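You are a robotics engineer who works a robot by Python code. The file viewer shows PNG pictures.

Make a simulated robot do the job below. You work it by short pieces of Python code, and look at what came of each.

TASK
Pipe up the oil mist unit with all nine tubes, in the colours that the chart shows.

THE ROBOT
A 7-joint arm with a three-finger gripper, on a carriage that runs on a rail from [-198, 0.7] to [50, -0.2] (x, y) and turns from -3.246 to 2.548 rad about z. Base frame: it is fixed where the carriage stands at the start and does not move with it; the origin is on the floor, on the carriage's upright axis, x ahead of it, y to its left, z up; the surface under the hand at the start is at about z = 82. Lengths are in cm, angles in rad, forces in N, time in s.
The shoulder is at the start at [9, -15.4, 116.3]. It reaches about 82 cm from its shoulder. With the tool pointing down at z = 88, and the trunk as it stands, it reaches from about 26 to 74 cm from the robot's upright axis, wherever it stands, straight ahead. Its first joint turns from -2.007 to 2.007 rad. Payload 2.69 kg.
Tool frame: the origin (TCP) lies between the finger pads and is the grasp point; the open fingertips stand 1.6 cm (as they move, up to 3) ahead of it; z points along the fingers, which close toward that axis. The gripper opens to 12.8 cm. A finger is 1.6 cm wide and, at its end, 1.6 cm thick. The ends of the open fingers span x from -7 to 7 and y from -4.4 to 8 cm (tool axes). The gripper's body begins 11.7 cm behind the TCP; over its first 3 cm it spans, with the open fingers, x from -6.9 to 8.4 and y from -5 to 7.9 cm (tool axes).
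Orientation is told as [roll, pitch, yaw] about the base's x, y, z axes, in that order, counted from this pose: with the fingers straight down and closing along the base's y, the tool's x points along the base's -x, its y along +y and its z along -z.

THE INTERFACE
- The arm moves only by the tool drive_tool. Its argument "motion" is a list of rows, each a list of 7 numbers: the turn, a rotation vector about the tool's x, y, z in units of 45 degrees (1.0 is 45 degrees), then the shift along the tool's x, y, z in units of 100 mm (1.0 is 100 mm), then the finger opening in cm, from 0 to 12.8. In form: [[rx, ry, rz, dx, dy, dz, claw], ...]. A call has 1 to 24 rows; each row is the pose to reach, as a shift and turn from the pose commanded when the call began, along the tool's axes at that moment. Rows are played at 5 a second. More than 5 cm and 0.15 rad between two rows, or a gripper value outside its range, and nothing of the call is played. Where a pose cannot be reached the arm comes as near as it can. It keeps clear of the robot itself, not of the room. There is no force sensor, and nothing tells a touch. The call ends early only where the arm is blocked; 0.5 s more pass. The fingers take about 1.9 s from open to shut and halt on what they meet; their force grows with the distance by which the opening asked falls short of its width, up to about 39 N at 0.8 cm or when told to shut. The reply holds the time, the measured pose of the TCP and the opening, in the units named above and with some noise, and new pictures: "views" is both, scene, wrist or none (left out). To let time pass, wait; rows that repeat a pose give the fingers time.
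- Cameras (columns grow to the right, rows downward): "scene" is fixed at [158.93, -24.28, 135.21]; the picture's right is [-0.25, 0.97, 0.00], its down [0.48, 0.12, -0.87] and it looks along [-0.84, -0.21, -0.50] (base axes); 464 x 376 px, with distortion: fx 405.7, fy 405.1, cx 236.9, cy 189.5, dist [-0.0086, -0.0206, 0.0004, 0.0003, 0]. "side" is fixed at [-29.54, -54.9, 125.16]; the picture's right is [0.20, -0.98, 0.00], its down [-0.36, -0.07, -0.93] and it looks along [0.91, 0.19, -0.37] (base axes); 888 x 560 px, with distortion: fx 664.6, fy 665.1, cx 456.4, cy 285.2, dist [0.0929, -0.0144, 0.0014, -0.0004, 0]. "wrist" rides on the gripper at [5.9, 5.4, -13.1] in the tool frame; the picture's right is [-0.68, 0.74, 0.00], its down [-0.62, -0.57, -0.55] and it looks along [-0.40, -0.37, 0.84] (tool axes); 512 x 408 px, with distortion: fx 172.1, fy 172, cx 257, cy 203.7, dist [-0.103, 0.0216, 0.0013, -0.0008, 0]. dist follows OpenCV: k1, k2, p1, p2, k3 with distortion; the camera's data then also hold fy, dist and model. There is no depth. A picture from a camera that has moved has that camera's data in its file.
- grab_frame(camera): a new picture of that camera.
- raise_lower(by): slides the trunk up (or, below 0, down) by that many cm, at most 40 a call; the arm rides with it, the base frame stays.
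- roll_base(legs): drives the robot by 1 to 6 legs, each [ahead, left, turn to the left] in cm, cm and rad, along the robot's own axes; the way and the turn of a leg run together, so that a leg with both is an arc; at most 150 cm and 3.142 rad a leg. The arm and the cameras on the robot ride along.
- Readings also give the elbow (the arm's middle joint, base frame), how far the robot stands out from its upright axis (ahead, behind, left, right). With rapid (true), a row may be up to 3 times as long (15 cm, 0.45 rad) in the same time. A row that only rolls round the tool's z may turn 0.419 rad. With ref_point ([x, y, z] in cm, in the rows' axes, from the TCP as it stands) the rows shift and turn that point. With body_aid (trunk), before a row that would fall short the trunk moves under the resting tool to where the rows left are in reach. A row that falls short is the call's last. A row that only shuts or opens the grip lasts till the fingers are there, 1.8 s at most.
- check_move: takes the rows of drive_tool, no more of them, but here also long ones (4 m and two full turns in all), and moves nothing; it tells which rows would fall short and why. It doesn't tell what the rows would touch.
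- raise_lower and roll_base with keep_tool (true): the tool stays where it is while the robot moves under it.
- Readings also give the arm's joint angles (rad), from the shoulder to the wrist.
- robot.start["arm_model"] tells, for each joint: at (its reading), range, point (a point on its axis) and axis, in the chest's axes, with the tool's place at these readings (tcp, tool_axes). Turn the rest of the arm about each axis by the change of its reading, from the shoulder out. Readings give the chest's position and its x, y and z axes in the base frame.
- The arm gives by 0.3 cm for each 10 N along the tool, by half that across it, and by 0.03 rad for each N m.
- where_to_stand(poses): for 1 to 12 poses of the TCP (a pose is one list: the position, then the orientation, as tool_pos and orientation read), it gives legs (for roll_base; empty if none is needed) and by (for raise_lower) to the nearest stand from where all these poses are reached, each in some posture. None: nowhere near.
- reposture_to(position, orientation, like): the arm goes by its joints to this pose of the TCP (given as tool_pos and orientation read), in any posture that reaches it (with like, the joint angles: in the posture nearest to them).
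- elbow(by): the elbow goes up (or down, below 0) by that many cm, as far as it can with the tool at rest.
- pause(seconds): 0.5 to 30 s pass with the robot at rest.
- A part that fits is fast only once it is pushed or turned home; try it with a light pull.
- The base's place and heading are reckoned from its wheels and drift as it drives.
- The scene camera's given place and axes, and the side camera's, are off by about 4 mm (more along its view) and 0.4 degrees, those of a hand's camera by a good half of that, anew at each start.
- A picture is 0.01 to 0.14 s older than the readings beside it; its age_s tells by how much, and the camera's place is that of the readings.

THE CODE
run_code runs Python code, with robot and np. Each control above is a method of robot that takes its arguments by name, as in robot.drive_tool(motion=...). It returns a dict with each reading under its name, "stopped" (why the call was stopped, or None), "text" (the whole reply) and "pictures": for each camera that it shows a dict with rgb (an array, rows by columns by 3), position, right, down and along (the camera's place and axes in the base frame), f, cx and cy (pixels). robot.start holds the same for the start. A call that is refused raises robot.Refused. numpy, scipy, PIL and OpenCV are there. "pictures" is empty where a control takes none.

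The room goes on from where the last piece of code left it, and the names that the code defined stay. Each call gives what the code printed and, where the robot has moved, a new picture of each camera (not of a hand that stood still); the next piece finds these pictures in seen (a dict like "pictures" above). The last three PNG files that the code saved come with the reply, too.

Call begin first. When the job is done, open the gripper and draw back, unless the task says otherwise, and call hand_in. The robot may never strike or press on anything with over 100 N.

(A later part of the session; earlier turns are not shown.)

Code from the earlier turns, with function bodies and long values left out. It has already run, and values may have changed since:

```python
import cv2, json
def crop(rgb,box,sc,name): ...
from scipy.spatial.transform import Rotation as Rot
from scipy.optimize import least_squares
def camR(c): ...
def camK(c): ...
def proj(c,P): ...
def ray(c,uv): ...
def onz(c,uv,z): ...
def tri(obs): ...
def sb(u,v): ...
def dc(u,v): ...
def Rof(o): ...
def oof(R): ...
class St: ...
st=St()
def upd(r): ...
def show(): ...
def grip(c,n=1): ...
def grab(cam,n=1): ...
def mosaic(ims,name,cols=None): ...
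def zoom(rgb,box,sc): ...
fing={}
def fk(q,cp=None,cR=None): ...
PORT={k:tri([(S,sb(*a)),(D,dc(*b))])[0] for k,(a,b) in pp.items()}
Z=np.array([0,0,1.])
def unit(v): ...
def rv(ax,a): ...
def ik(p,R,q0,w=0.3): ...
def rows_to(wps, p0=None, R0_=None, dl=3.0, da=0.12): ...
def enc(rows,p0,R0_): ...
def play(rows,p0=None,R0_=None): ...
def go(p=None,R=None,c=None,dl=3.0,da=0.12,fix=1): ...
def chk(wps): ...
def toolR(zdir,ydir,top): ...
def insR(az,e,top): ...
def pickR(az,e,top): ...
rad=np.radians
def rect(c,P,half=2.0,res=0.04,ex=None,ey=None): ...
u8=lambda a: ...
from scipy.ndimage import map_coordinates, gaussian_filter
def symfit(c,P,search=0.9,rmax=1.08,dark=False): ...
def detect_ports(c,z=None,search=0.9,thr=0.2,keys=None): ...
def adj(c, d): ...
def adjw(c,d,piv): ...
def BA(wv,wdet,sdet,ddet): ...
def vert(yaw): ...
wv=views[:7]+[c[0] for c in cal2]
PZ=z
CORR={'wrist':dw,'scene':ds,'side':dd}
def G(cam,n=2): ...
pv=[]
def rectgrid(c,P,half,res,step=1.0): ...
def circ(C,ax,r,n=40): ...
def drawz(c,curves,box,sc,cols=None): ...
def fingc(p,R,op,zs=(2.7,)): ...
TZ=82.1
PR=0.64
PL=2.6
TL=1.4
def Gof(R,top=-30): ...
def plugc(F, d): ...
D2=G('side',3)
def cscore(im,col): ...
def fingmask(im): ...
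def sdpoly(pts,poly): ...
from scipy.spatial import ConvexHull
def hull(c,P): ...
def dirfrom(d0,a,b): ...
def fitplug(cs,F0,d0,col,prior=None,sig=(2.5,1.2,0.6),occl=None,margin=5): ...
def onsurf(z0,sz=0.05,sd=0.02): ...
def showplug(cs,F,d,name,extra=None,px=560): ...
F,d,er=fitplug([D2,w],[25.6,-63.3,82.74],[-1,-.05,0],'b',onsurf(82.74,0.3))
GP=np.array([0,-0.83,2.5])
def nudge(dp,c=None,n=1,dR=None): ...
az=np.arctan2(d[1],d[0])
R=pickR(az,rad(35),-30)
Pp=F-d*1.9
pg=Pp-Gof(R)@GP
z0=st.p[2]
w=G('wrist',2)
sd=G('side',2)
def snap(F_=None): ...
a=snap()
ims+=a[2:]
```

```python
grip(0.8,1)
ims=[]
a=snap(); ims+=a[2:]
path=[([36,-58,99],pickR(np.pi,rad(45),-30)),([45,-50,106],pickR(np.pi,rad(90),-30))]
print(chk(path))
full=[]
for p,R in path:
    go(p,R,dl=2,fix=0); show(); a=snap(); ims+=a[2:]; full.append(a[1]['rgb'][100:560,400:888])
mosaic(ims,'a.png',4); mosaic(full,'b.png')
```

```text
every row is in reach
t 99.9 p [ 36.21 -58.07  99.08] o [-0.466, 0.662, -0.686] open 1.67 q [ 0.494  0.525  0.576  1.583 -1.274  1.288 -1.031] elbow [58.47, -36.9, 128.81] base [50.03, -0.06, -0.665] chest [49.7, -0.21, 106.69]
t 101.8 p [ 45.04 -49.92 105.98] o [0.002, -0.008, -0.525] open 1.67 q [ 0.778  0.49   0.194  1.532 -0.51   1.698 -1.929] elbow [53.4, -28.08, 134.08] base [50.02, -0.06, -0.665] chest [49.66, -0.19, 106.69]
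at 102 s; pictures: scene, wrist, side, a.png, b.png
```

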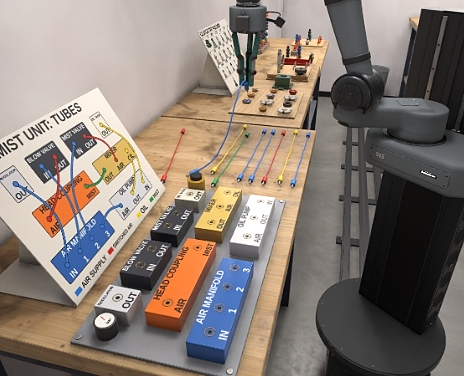

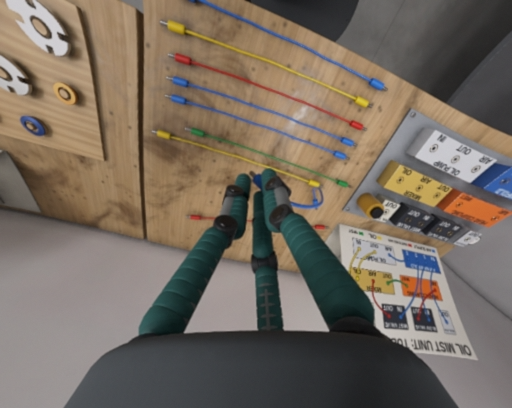

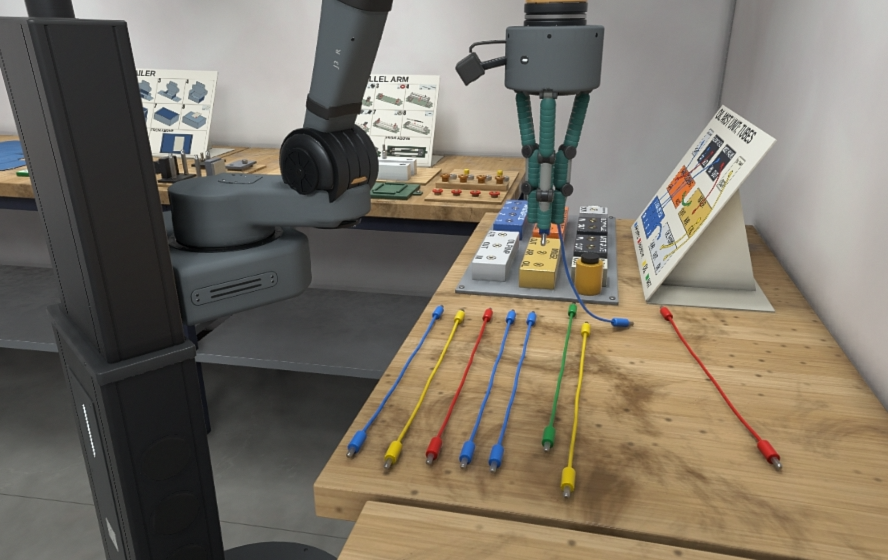

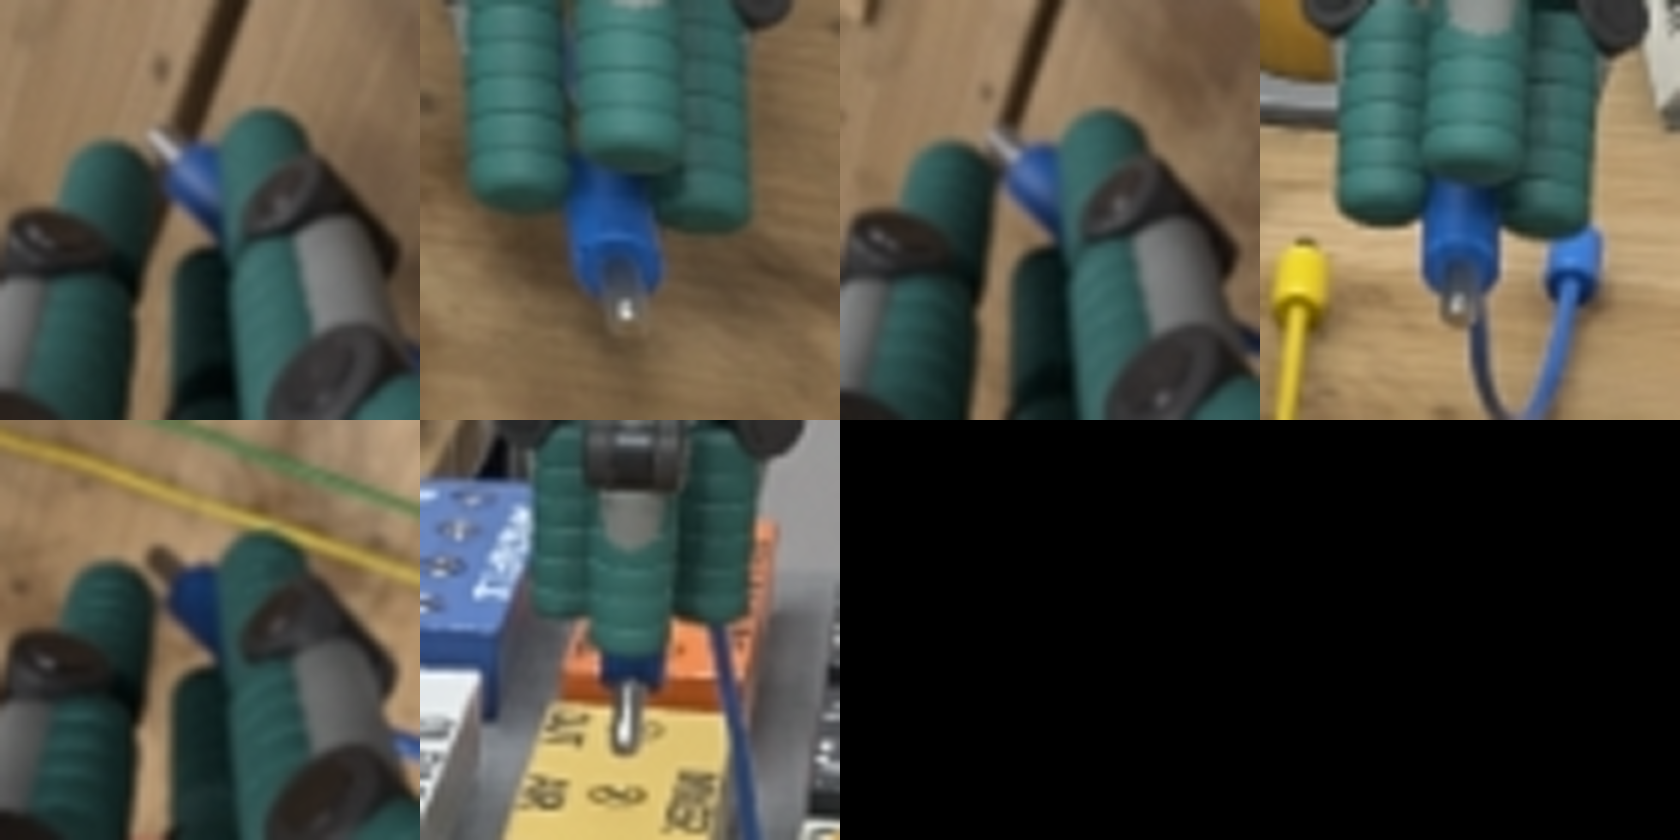

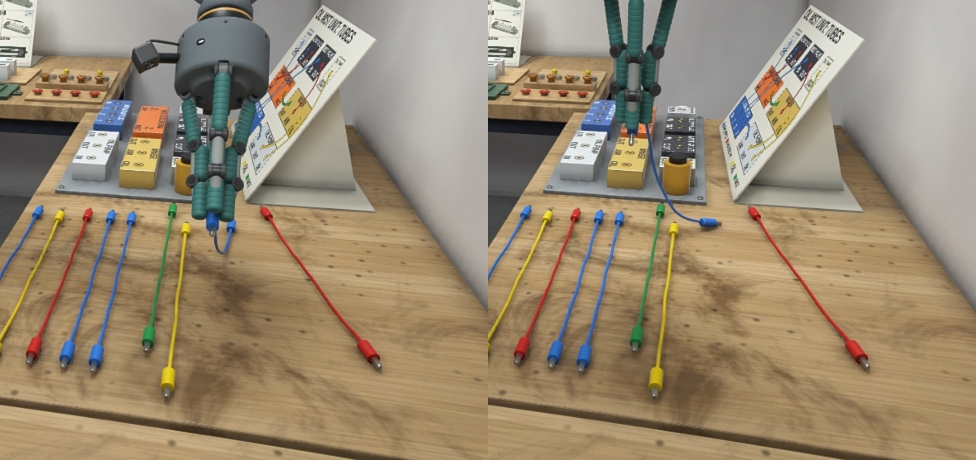

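```python
path=[([55,-50,111],insR(0,rad(15),-30)),([66,-46,112],insR(-0.8,rad(35),-30)),([64,-47,112],insR(-1.5,rad(35),-30))]
print(chk(path))
full=[];ims=[]
for p,R in path:
    go(p,R,dl=2,fix=0); show(); a=snap(); ims+=a[2:]; full.append(a[1]['rgb'][0:400,400:800])
mosaic(ims,'a.png',4); mosaic(full,'b.png')
```

```text
every row is in reach
t 103.7 p [ 54.98 -49.99 110.95] o [0.137, -0.211, -0.541] open 1.67 q [ 0.784  0.386  0.183  1.375 -0.438  2.035 -1.979] elbow [54.08, -27.84, 133.94] base [50.03, -0.06, -0.665] chest [49.69, -0.19, 106.69]
t 106.0 p [ 65.99 -46.16 111.93] o [0.336, -0.522, -1.41] open 1.67 q [ 0.344  0.993 -0.276  2.012  0.19   1.452 -1.262] elbow [64.74, -13.33, 135.04] base [50.03, -0.06, -0.665] chest [49.76, -0.14, 106.77]
t 108.4 p [ 63.99 -46.8  111.95] o [0.342, -0.519, -2.116] open 1.73 q [-0.169  1.351 -0.241  1.977  0.012  0.981 -0.209] elbow [69.28, -7.73, 135.26] base [50.03, -0.06, -0.665] chest [49.76, -0.15, 106.59]
at 109 s; pictures: scene, wrist, side, a.png, b.png
```

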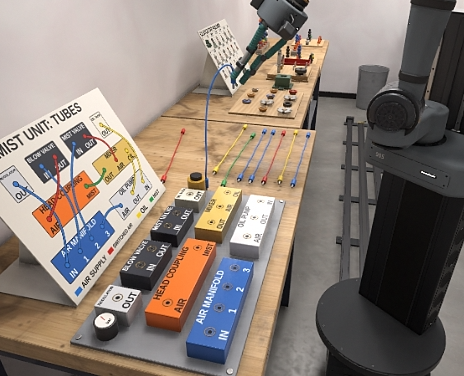

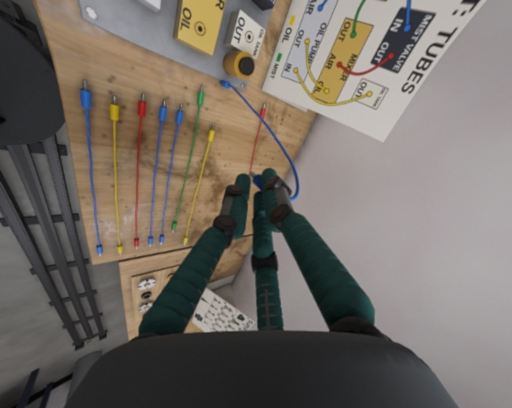

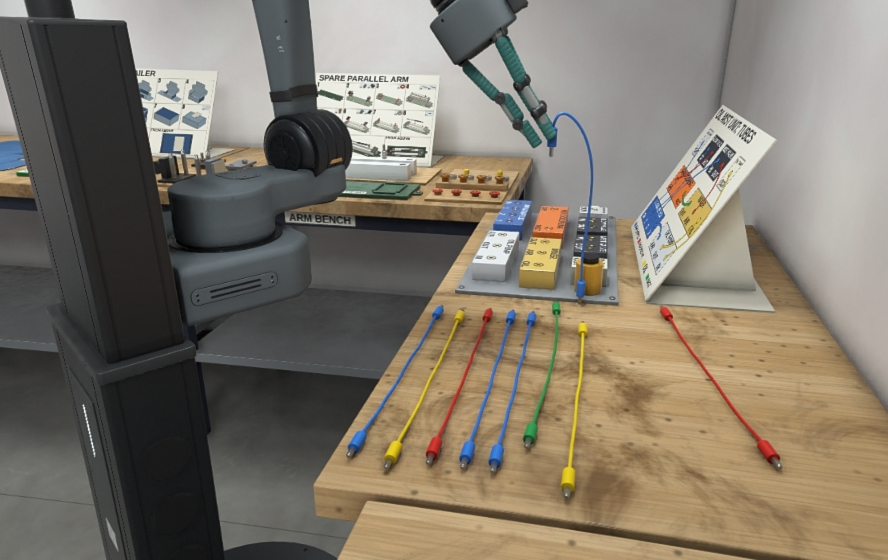

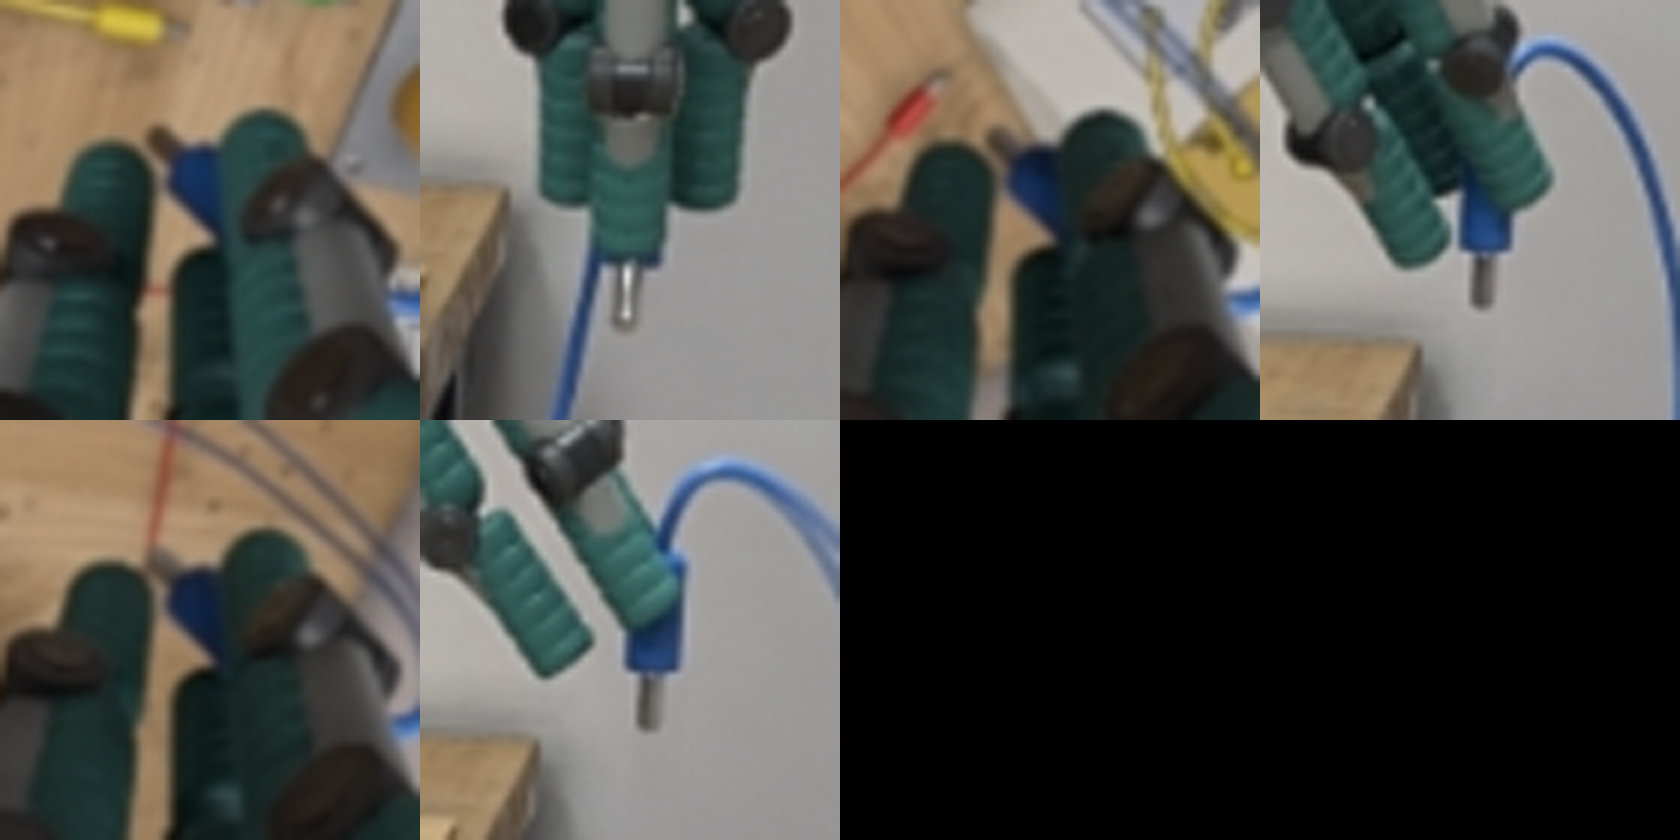

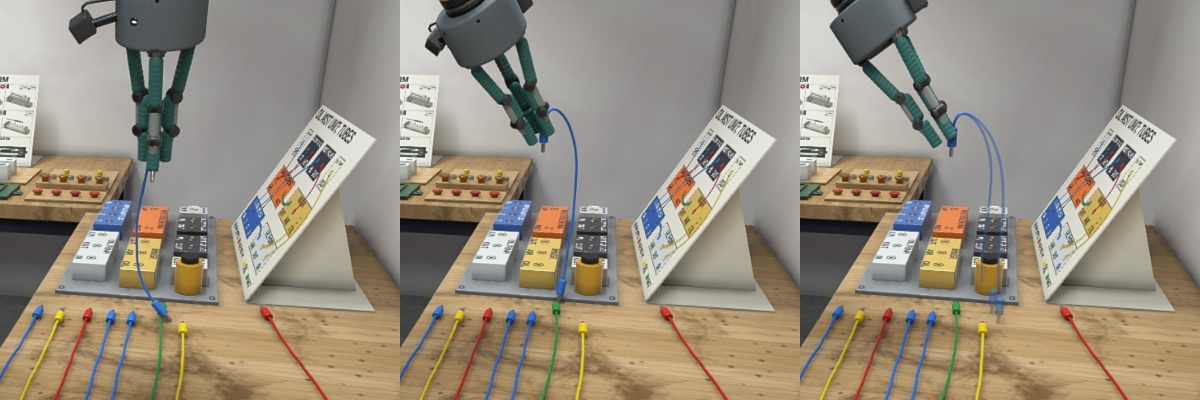

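```python
upd(robot.pause(seconds=3))
def inhand_prior(sx=0.15,sd=0.1):
    Gm=Gof(st.R); p=st.p.copy()
    def pr(F,d):
        f=Gm.T@(F-p); g=Gm.T@d; t=(f[1]-GP[1])*g[1]+(f[2]-GP[2])*g[2]; c=f-g*t
        return np.array([c[0]/sx,g[0]/sd,np.linalg.norm(c[1:]-GP[1:])/0.25])
    return pr
def toG(F,d): Gm=Gof(st.R); return Gm.T@(F-st.p),Gm.T@d
def fromG(f,g,p=None,R=None): Gm=Gof(st.R if R is None else R); return (st.p if p is None else p)+Gm@f,Gm@g
g0=np.array([0,np.sin(rad(35)),np.cos(rad(35))]); F0,d0=fromG(GP+g0*1.7,g0)
cs=[G('wrist',3),G('side',3),G('scene',3)]
for sel in ([0],[1,2],[0,1,2]):
    F,d,er=fitplug([cs[i] for i in sel],F0,d0,'b',inhand_prior(),sig=(1.2,.6)); f,g=toG(F,d); print(sel,f,g,np.degrees(np.arctan2(g[1],g[2])),er)
showplug(cs,F,d,'a.png',fingc(st.p,st.R,1.72,(2.85,)),640)
```

```text
[0] [-0.077  0.006  3.774] [-0.158  0.465  0.871] 28.109748161183337 0.27677954467195215
[1, 2] [-0.218  0.027  4.002] [-0.177  0.576  0.798] 35.80996753302114 0.06972043056636325
[0, 1, 2] [-0.089 -0.078  3.938] [-0.411  0.555  0.723] 37.53670541382133 0.20106200433642218
at 115 s; pictures: scene, wrist, side, a.png
```

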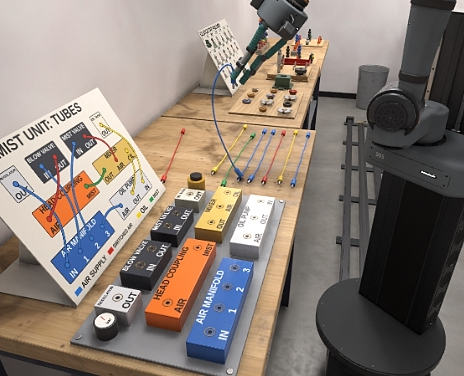

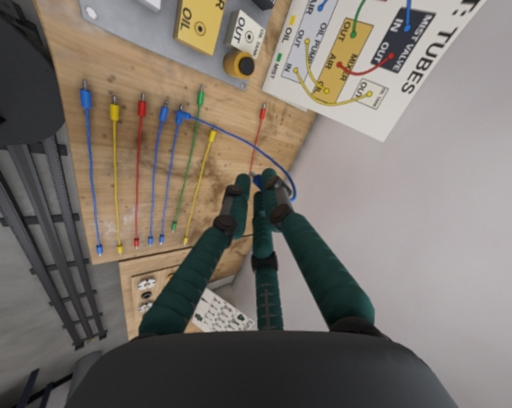

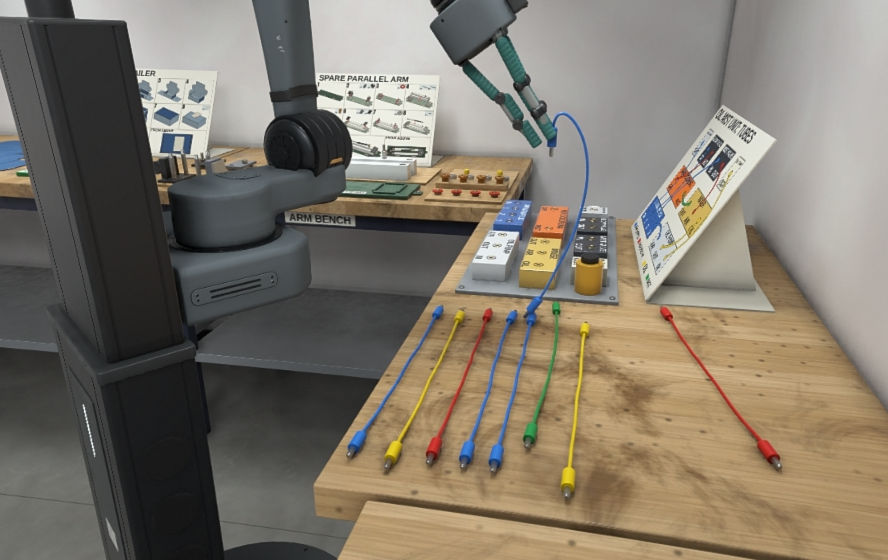

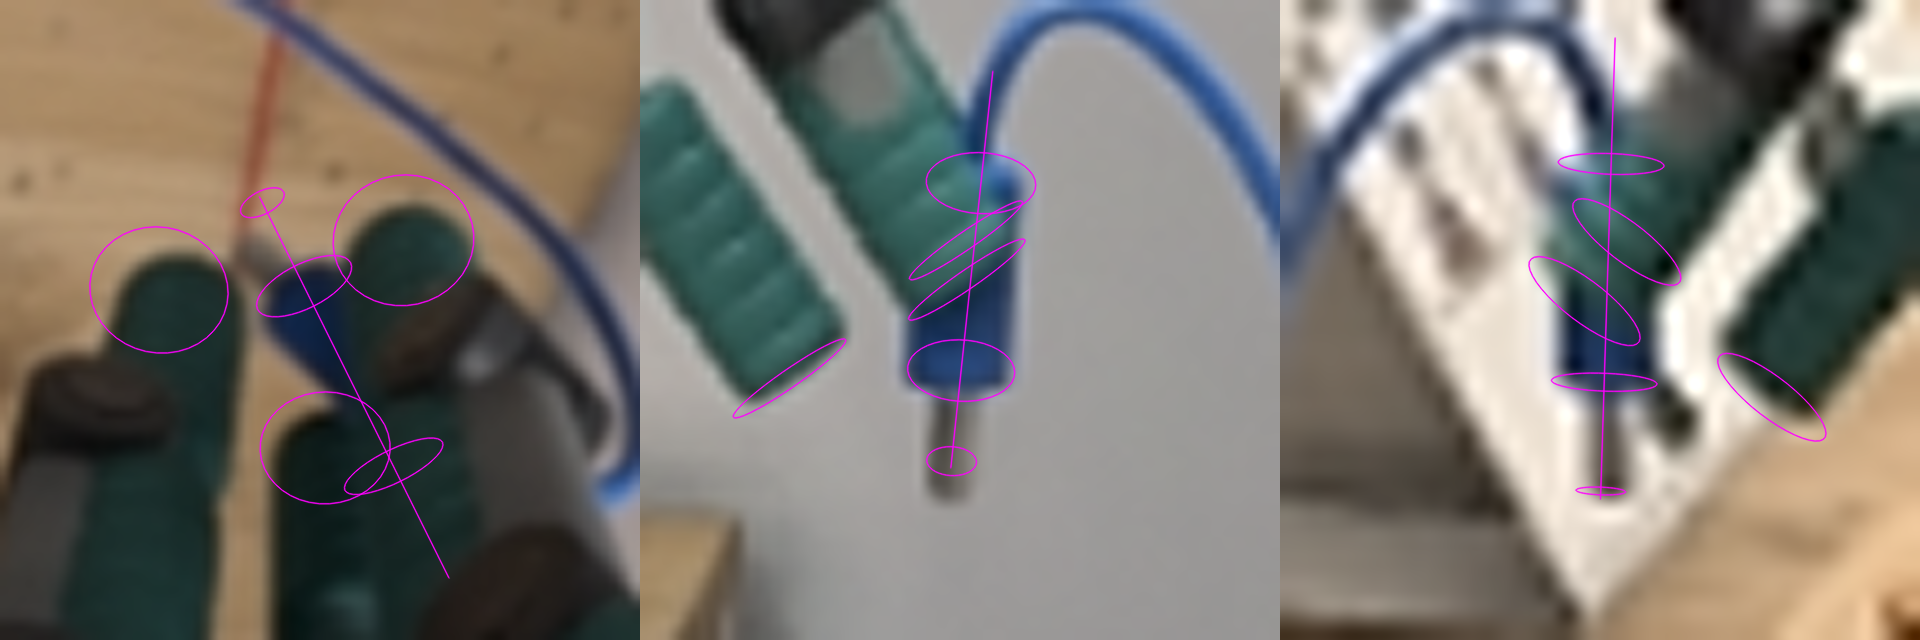

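```python
def camintool(c,p,R): return R.T@(c['position']-p),camR(c)@R
Rn=None
for c in [x for x in wv]+pv[:0]:
    t,M=camintool(c,c['tp'],c['tR'])
    if Rn is None: Rn=M
    print(t,Rot.from_matrix(M@Rn.T).as_rotvec()*1000)
r=robot.grab_frame(camera='wrist'); print({k:v for k,v in r.items() if k!='pictures'})
for i in range(3):
    c=robot.grab_frame(camera='wrist')['pictures']['wrist']; t,M=camintool(c,st.p,st.R); print('g',t,Rot.from_matrix(M@Rn.T).as_rotvec()*1000)
for i in range(5):
    upd(robot.pause(seconds=2)); c=robot.grab_frame(camera='wrist')['pictures']['wrist']; t,M=camintool(c,st.p,st.R); print(st.r['t'],st.p,st.r['orientation'],t,Rot.from_matrix(M@Rn.T).as_rotvec()*1000)
```

```text
[  5.713   5.41  -13.139] [-0.  0.  0.]
[  5.812   5.287 -13.032] [-1.66  -2.287  1.857]
[  5.957   5.326 -13.15 ] [-1.393 -3.851  0.258]
[  5.987   5.285 -13.044] [-1.908 -2.424  0.119]
[  5.827   5.384 -13.107] [ 0.33  -2.266  1.134]
[  5.744   5.416 -13.007] [ 2.373 -3.157  0.618]
[  6.041   5.439 -12.94 ] [0.163 0.72  0.255]
[  5.842   5.329 -13.128] [-0.016 -3.893  2.7  ]
[  5.853   5.406 -13.01 ] [-0.461 -1.749 -0.324]
[  5.944   5.402 -12.988] [-0.163 -2.476  1.306]
[  5.771   5.329 -13.128] [ 2.163 -2.698  0.832]
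[  5.857   5.367 -13.06 ] [ 1.555 -2.418  2.234]
[  5.794   5.263 -13.118] [-2.231 -0.015  0.945]
[  5.749   5.28  -13.049] [ 0.404 -2.127 -1.679]
[  5.874   5.426 -13.038] [-0.386 -0.427 -0.856]
[  5.822   5.227 -13.091] [-0.063 -3.137 -0.053]
[  5.877   5.386 -13.105] [ 2.177 -2.706  0.129]
{'stopped': None, 'text': 'taken', 'taken': ''}
g [  5.645   5.365 -12.98 ] [ 0.738 -1.454 -2.611]
g [  5.645   5.365 -12.98 ] [ 0.738 -1.454 -2.611]
g [  5.645   5.365 -12.98 ] [ 0.738 -1.454 -2.611]
116.8 [ 63.99 -46.78 111.94] [0.342, -0.519, -2.114] [  5.645   5.365 -12.98 ] [ 0.738 -1.484 -2.64 ]
118.8 [ 63.99 -46.79 111.94] [0.342, -0.519, -2.114] [  5.653   5.361 -12.985] [ 0.738 -1.484 -2.64 ]
120.8 [ 63.99 -46.78 111.94] [0.342, -0.519, -2.114] [  5.645   5.365 -12.98 ] [ 0.738 -1.454 -2.611]
122.8 [ 63.99 -46.78 111.94] [0.342, -0.519, -2.114] [  5.645   5.365 -12.98 ] [ 0.738 -1.454 -2.611]
124.8 [ 63.99 -46.78 111.94] [0.342, -0.519, -2.114] [  5.645   5.365 -12.98 ] [ 0.738 -1.454 -2.611]
at 125 s; pictures: scene, wrist, side
```

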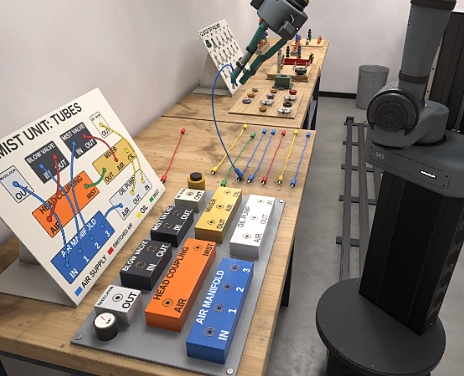

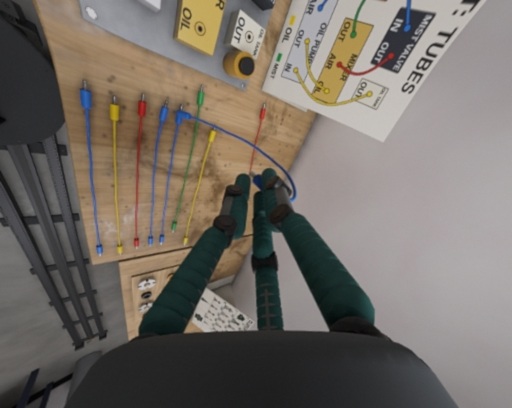

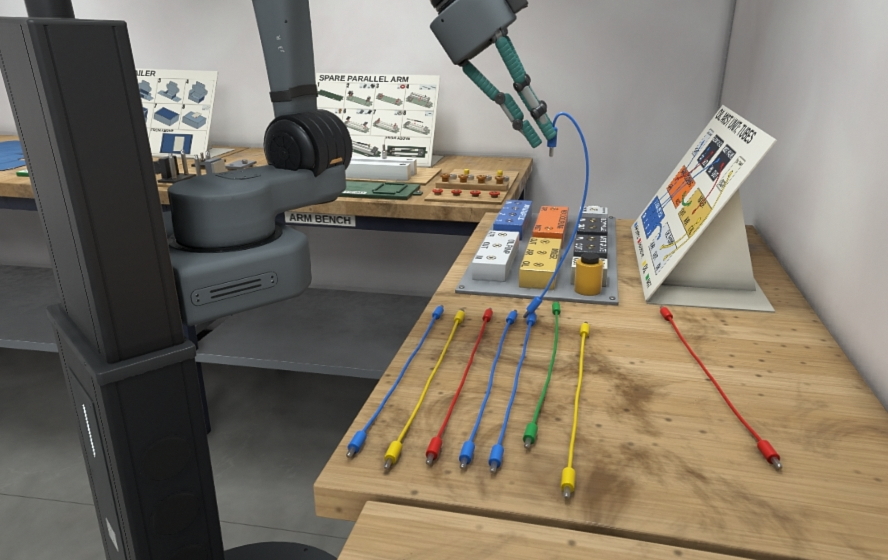

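```python
TM=[camintool(c,c['tp'],c['tR']) for c in wv]
tN=np.mean([a for a,b in TM],0); MN=Rot.from_matrix([b for a,b in TM]).mean().as_matrix(); print(tN,MN)
def toolfromcam(c):
    u_,_,vt=np.linalg.svd(camR(c)); R=(u_@vt).T@MN; return c['position']-R@tN,R
def refine(c=None):
    c=c or robot.grab_frame(camera='wrist')['pictures']['wrist']
    p,R=toolfromcam(c); pr=np.array(st.r['tool_pos']); Rr=Rof(st.r['orientation'])
    st.p=0.75*p+0.25*pr; st.R=R@Rot.from_rotvec(0.35*Rot.from_matrix(R.T@Rr).as_rotvec()).as_matrix()
def wcam(c,p=None,R=None):
    p=st.p if p is None else p; R=st.R if R is None else R
    c=dict(c); c['position']=p+R@tN; c['right'],c['down'],c['along']=MN@R.T; c['tp']=p.copy(); c['tR']=R.copy(); return adj(c,CORR['wrist'])
def G(cam,n=2):
    c=grab(cam,n)
    if cam=='wrist': refine(c); return wcam(c)
    return adj(c,CORR[cam])
def go(p=None,R=None,c=None,dl=3.0,da=0.12,fix=1):
    p=st.p.copy() if p is None else np.array(p,float); R=st.R.copy() if R is None else R; c=st.claw if c is None else c
    ok=play(rows_to([(p,R,c)],dl=dl,da=da))
    for i in range(fix):
        refine()
        if ok and (np.linalg.norm(st.p-p)>0.06 or Rot.from_matrix(st.R.T@R).magnitude()>0.004): ok=play(rows_to([(p,R,c)],dl=1)); refine()
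    return ok
w=G('wrist',4); I3=np.eye(3); O3=np.zeros(3)
ims=[drawz(wcam(w,O3,I3),fingc(O3,I3,1.72,(2.8,)),(225,155,295,235),9)]
for op in (3,6):
    ims.append(drawz(wcam(fing[op][1],O3,I3),fingc(O3,I3,op,(2.95,)),(205,140,310,235),6))
mosaic(ims,'a.png')
```

```text
[  5.851   5.351 -13.067] [[-0.676  0.737  0.   ]
 [-0.616 -0.565 -0.549]
 [-0.404 -0.371  0.836]]
at 125 s; pictures: a.png
```

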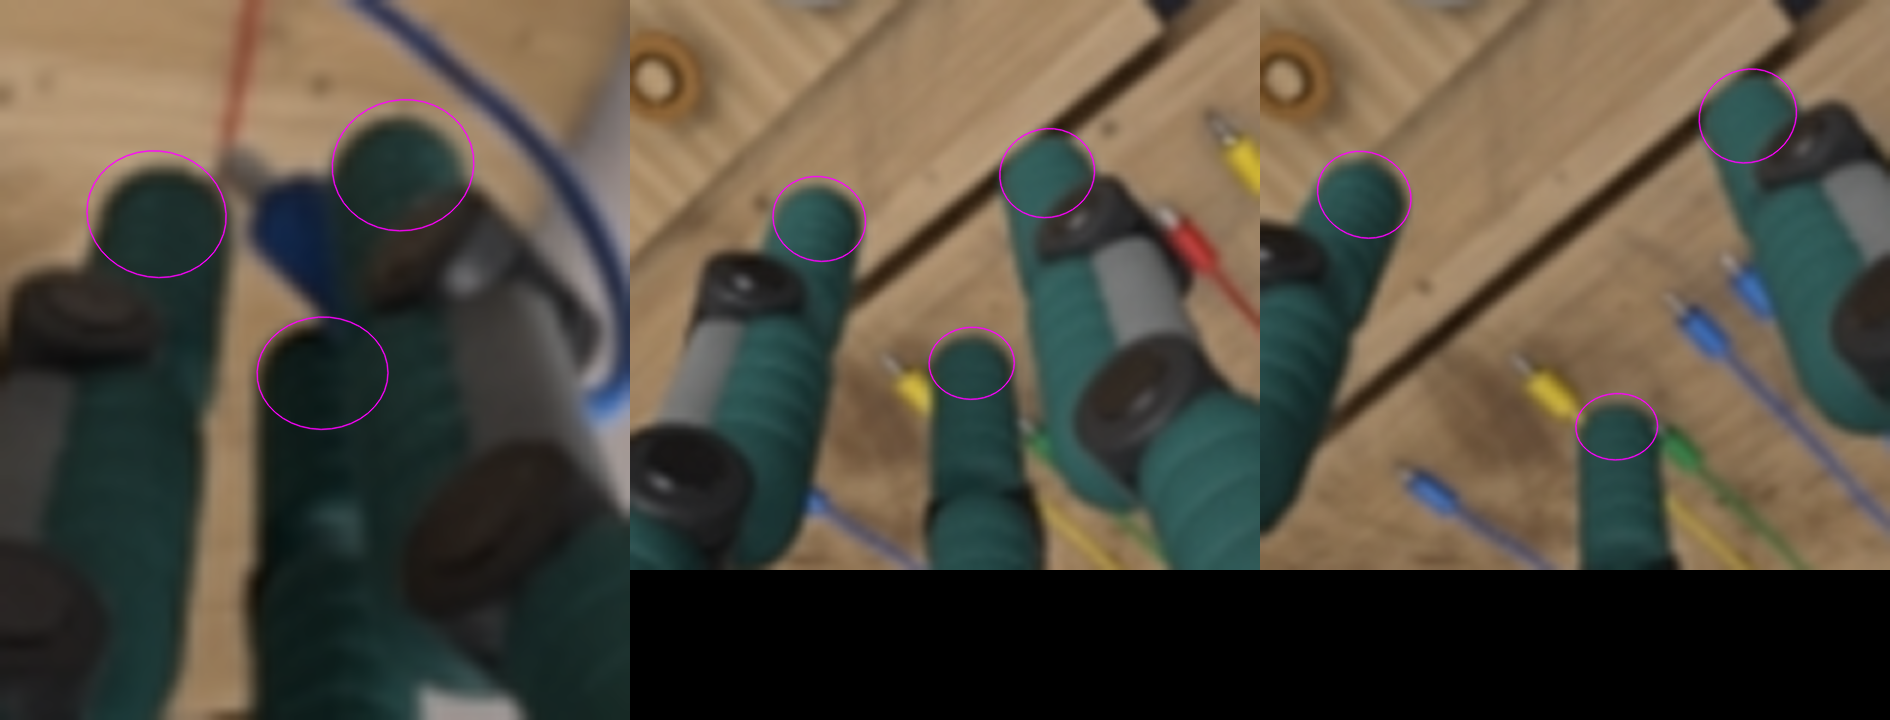

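```python
G0=Gof(I3)
def onmid(uv):
    c=wcam(w,O3,I3); d=ray(c,uv)[0]; n=G0[:,0]; P=c['position']-d*(n@c['position'])/(n@d); return G0.T@P
a=onmid([250.8,173.2]); b=onmid([255.9,177.6]); print(a,b,np.linalg.norm(a-b),np.degrees(np.arctan2((a-b)[1],(a-b)[2])))
def handocc(c):
    d=max(st.open,0.24)/2+0.8; out=[]
    for a in (90,-30):
        C=np.array([d*np.cos(rad(a)),d*np.sin(rad(a)),0])
        out.append(np.r_[circ(st.p+st.R@(C+[0,0,2.65]),st.R[:,2],0.78,16),circ(st.p+st.R@(C+[0,0,-3]),st.R[:,2],0.85,16)])
    return out
def inhand_prior(sx=0.04,sd=0.02,e0=None,se=0.06):
    Gm=Gof(st.R); p=st.p.copy()
    def pr(F,d):
        f=Gm.T@(F-p); g=Gm.T@d; t=(f[1]-GP[1])*g[1]+(f[2]-GP[2])*g[2]; c=f-g*t
        return np.array([c[0]/sx,g[0]/sd,np.linalg.norm(c[1:]-GP[1:])/0.2,0 if e0 is None else (np.arctan2(g[1],g[2])-e0)/se])
    return pr
cs=[G('wrist',3),G('side',3),G('scene',3)]
F0,d0=fromG(GP+g0*1.7,g0)
for sel in ([0],[1,2]):
    F,d,er=fitplug([cs[i] for i in sel],F0,d0,'b',inhand_prior(0.01,0.005),sig=(1.2,.6),occl=handocc if sel==[0] else None); f,g=toG(F,d); print(sel,f,g,np.degrees(np.arctan2(g[1],g[2])),er,'tip',f+g*1.15)
    showplug(cs,F,d,'a.png' if sel==[0] else 'b.png',fingc(st.p,st.R,1.72,(2.85,)),600)
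```

```text
[0.    0.758 4.795] [-0.     0.145  4.009] 0.9967475338749884 38.00400053560157
[0] [0.001 0.095 3.802] [0.    0.601 0.8  ] 36.912491975037874 0.1308432846160885 tip [0.001 0.786 4.722]
[1, 2] [-0.     0.176  3.964] [-0.     0.587  0.81 ] 35.936278302855364 0.07268225823851414 tip [-0.001  0.851  4.895]
at 125 s; pictures: a.png, b.png
```

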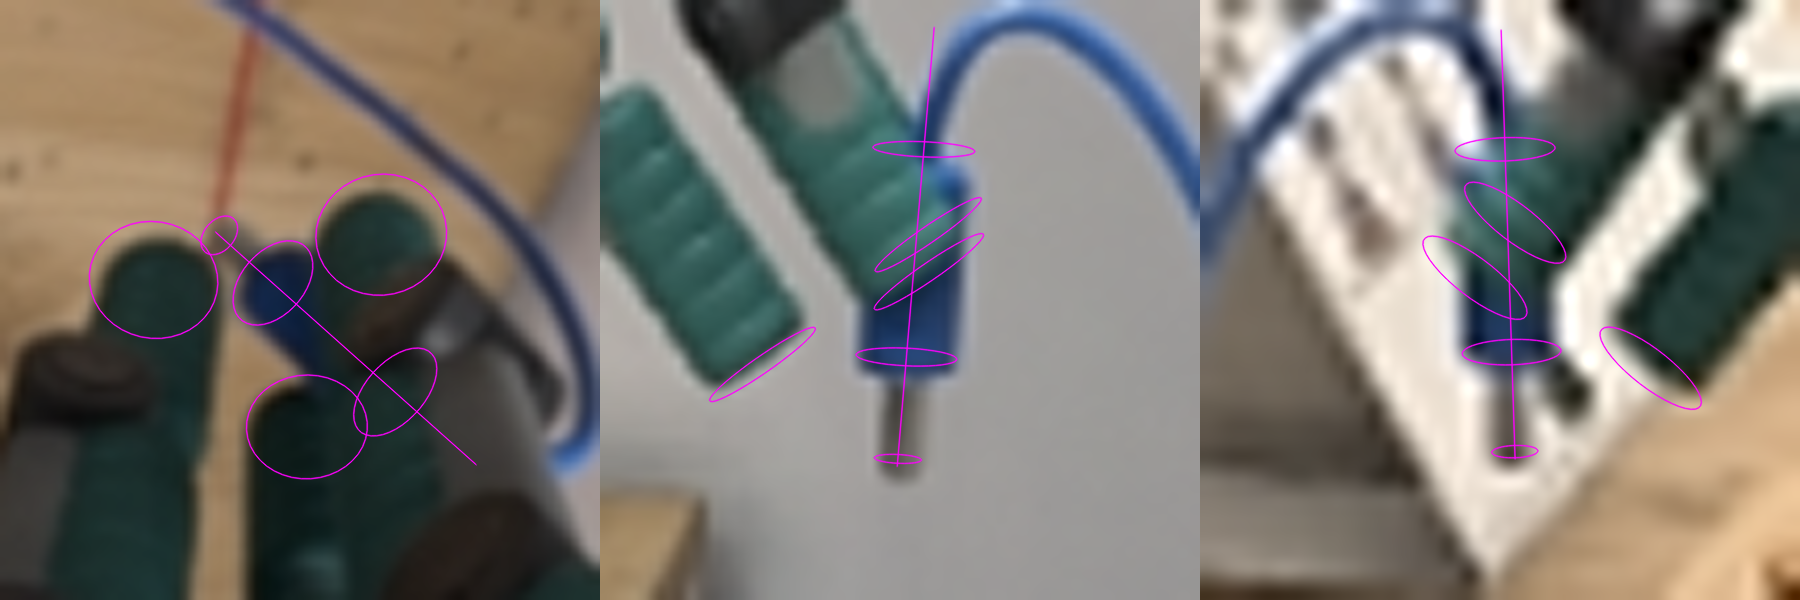

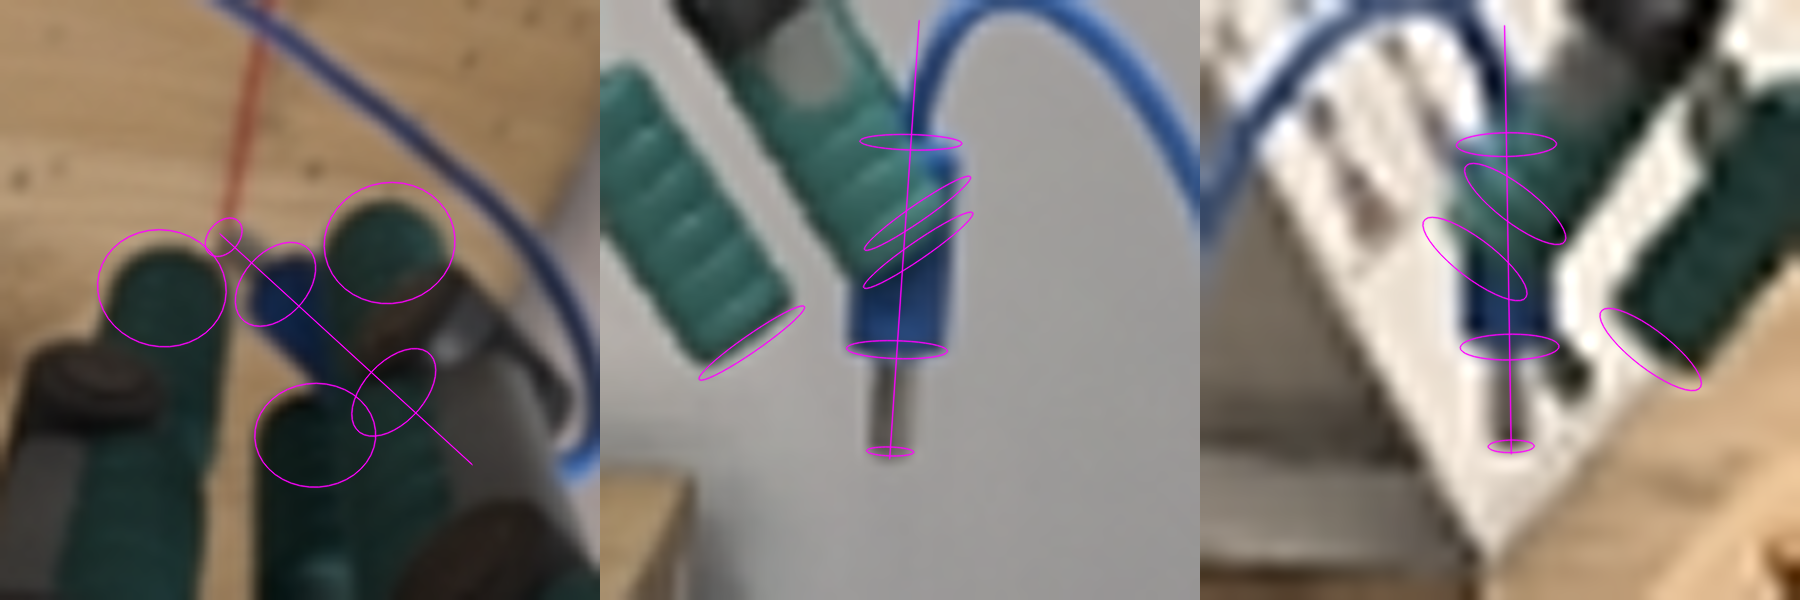

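```python
from scipy.spatial.transform import Slerp
def smooth(wps,vl=2.6,va=0.11,c=None,nmin=8):
    # rest-to-rest moves through the waypoints, one call each 24 rows
    c=st.claw if c is None else c; refine()
    P=[st.p.copy()]+[np.array(w[0],float) for w in wps]; Rs=[st.R.copy()]+[w[1] for w in wps]
    L=np.r_[0,np.cumsum([max(np.linalg.norm(P[i+1]-P[i])/vl,Rot.from_matrix(Rs[i].T@Rs[i+1]).magnitude()/va,1e-3) for i in range(len(wps))])]
    sl=Slerp(L,Rot.from_matrix(Rs)); P=np.array(P); m=int(np.ceil(L[-1]/18)); p0,R0_=st.p.copy(),st.R.copy()
    for j in range(m):
        a,b=L[-1]*j/m,L[-1]*(j+1)/m; n=int(min(24,max(nmin,np.ceil((b-a)+6))))
        k=min(5,n//2); v=np.ones(n); v[:k]=np.arange(1,k+1)/(k+1); v[-k:]=v[:k][::-1]; t=np.minimum(a+(b-a)*np.cumsum(v)/v.sum(),L[-1])
        rows=[(np.array([np.interp(x,L,P[:,i]) for i in range(3)]),sl(x).as_matrix(),c) for x in t]
        r=upd(robot.drive_tool(motion=enc(rows,p0,R0_))); p0,R0_,st.claw=rows[-1]
        if r['stopped'] or 'short' in r['text']: print(r['text']); refine(); return False
    refine(); return True
hf=np.array([0,0.16,3.97]); hg=np.array([0,np.sin(rad(36)),np.cos(rad(36))]); he=rad(36)
path=[([64,-46,117],insR(-1.3,he,-30)),([76,-42,118],insR(-0.8,he,-30)),([92,-35,118],insR(-0.3,he,-30)),([106,-25,116],insR(0.2,he,-30))]
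print(chk(path+[([108,-25,96],insR(0.2,he,-30)),([117,-39,92],insR(0.2,he,-30))]))
smooth(path); show()
```

```text
every row is in reach
t 132.5 p [106.118 -24.985 116.025] o [0.344, -0.533, -0.419] open 1.73 q [-0.731  0.969  0.195  1.333  0.093  1.595 -1.108] elbow [75.51, -9.89, 134.08] base [50.03, -0.06, -0.665] chest [49.78, -0.14, 106.62]
at 133 s; pictures: scene, wrist, side
```

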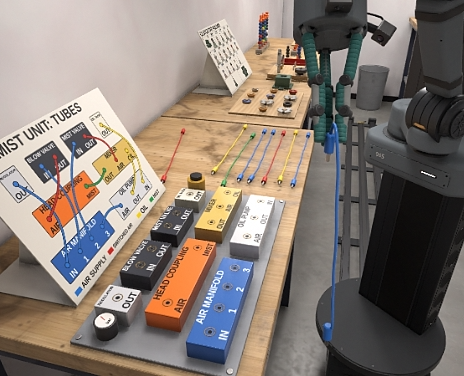

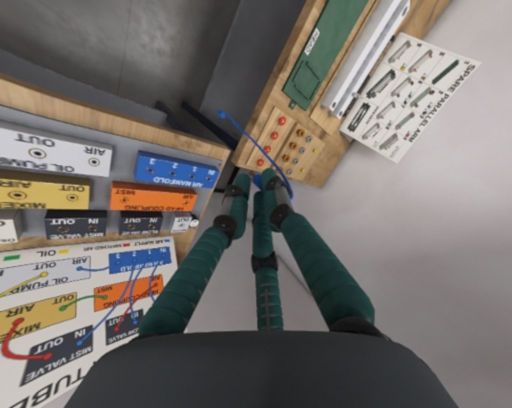

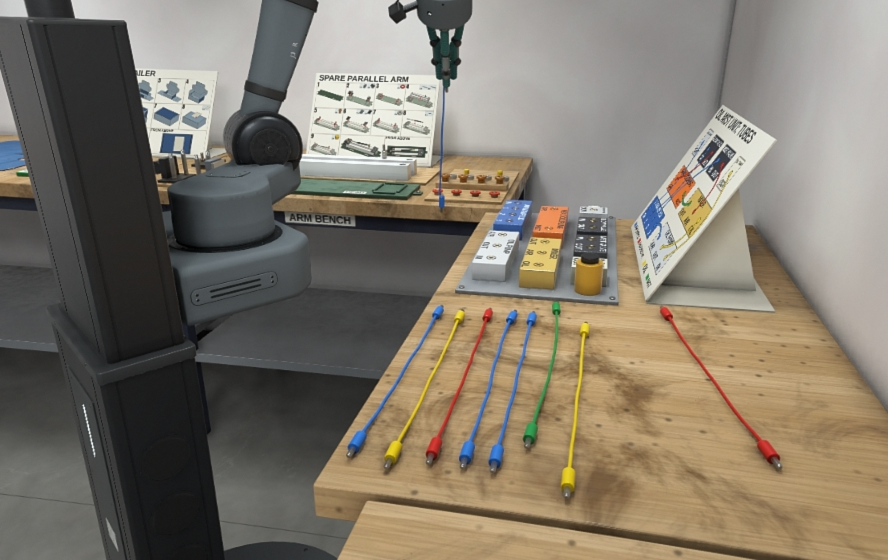

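```python
def portpose(k,h,az,e=None,off=(0,0)):
    R=insR(az,he if e is None else e,-30); Gm=Gof(R); tip=Gm@(hf+hg*TL)
    return PORT[k]+[off[0],off[1],h]-tip,R
def look(k=None,name='a.png',extra=None,n=2,px=620,hw=3.2):
    cs=[G('wrist',n),G('scene',n),G('side',n)]; F,d=fromG(hf,hg); ims=[]; ctr=PORT[k]+Z*1.0 if k else F
    cur=plugc(F,d)[:3:2]+([circ(PORT[k],Z,0.8),circ(PORT[k],Z,0.1)] if k else [])+(extra or [])
    for c in cs:
        uv=proj(c,[ctr])[0]; h=int(max(12,hw*c['f']/((ctr-c['position'])@c['along']))); box=(uv[0]-h,uv[1]-h,uv[0]+h,uv[1]+h)
        ims.append(drawz(c,cur,box,px/(2*h)))
    mosaic(ims,name); return cs
az=0.2
smooth([([106,-25,97],insR(az,he,-30))])
smooth([portpose('mIN',4,az,off=(-2,0))],vl=2)
go(*portpose('mIN',1.2,az),dl=1); show()
cs=look('mIN')
```

```text
t 145.2 p [117.204 -39.125  92.14 ] o [0.351, -0.532, -0.418] open 1.73 q [-0.508  0.7    0.922  1.068  0.393  1.1   -1.192] elbow [86.39, -25.28, 120.9] base [50.03, -0.06, -0.665] chest [49.69, -0.1, 106.46]
at 146 s; pictures: scene, wrist, side, a.png
```

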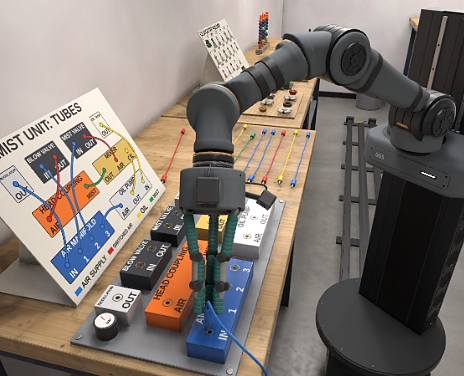

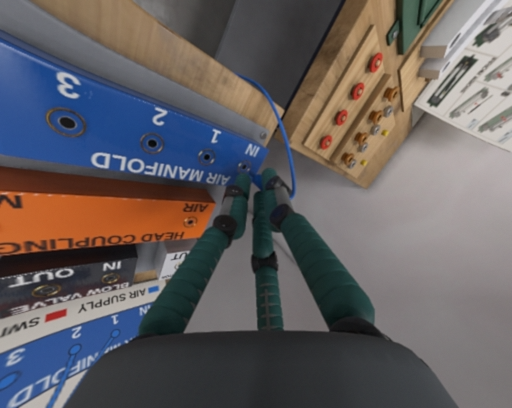

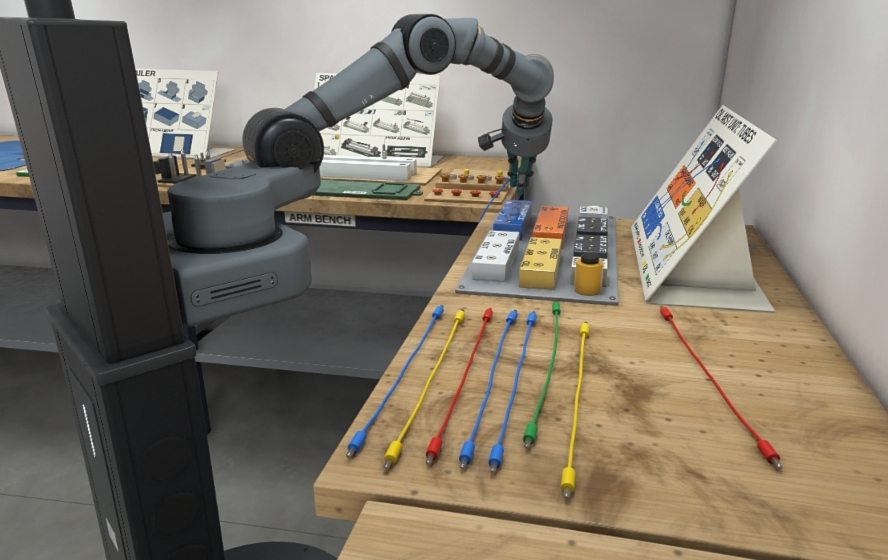

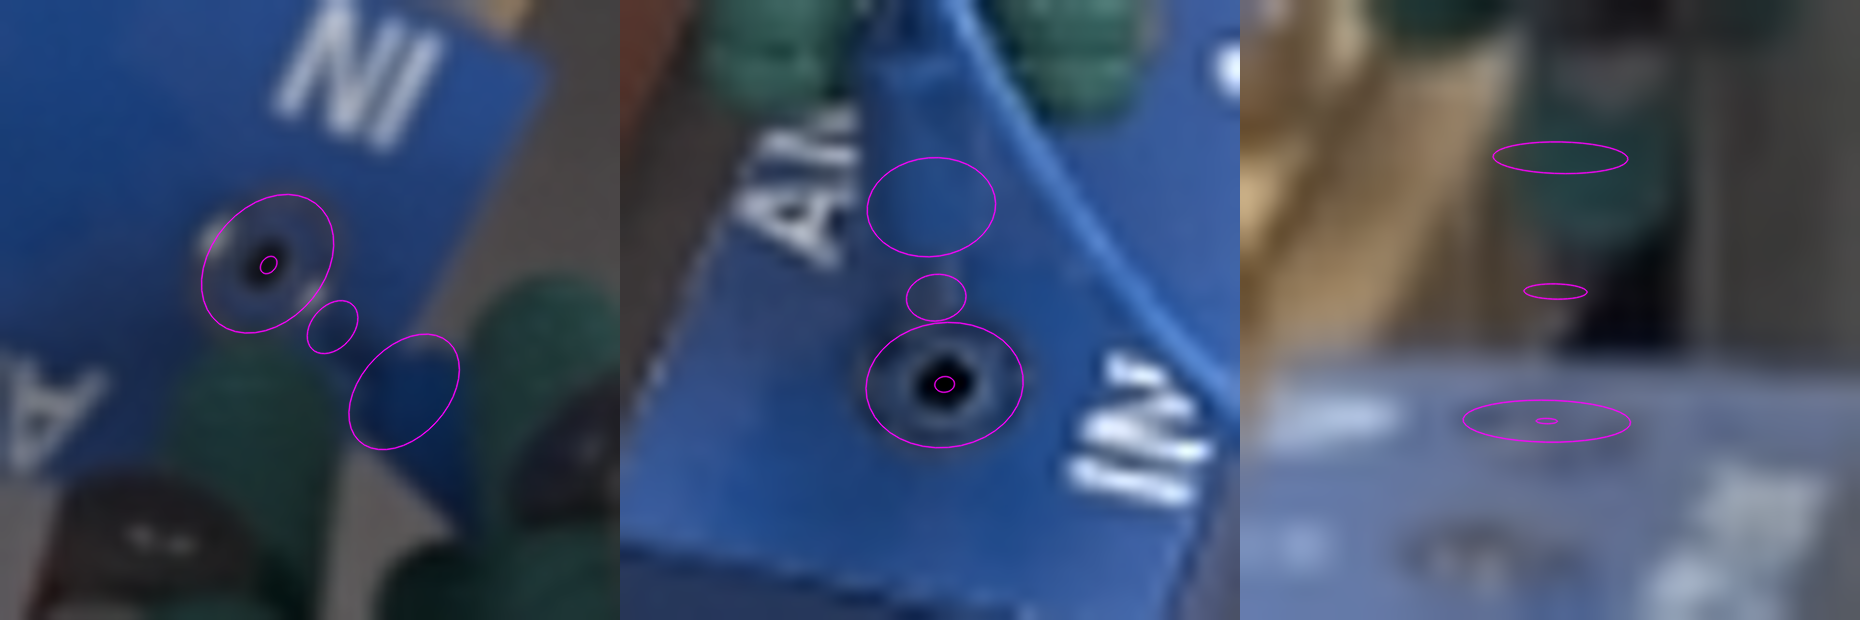

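```python
def tipnow(): F,d=fromG(hf,hg); return F+d*TL
def descend(k,hto,step=0.2,lagmax=0.25):
    refine(); h0=tipnow()[2]-PZ; hc=h0-getattr(st,'lag',0)
    while hc>hto+1e-3:
        s_=min(step,hc-hto); nudge([0,0,-s_]); hc-=s_; refine(); t=tipnow()-PORT[k]; st.lag=t[2]-hc
        print('cmd %.2f tip'%hc,t.round(2),'lag %.2f'%st.lag,'open',st.open)
        if st.lag>lagmax: break
st.lag=0
go(*portpose('mIN',0.4,az),dl=1)
descend('mIN',-1.0)
cs=look('mIN')
```

```text
cmd 0.17 tip [ 0.04 -0.17  0.25] lag 0.08 open 1.73
cmd -0.03 tip [ 0.02 -0.01  0.01] lag 0.04 open 1.73
cmd -0.23 tip [ 0.05 -0.13 -0.19] lag 0.04 open 1.73
cmd -0.43 tip [ 0.17 -0.02 -0.15] lag 0.28 open 1.73
at 152 s; pictures: scene, wrist, side, a.png
```

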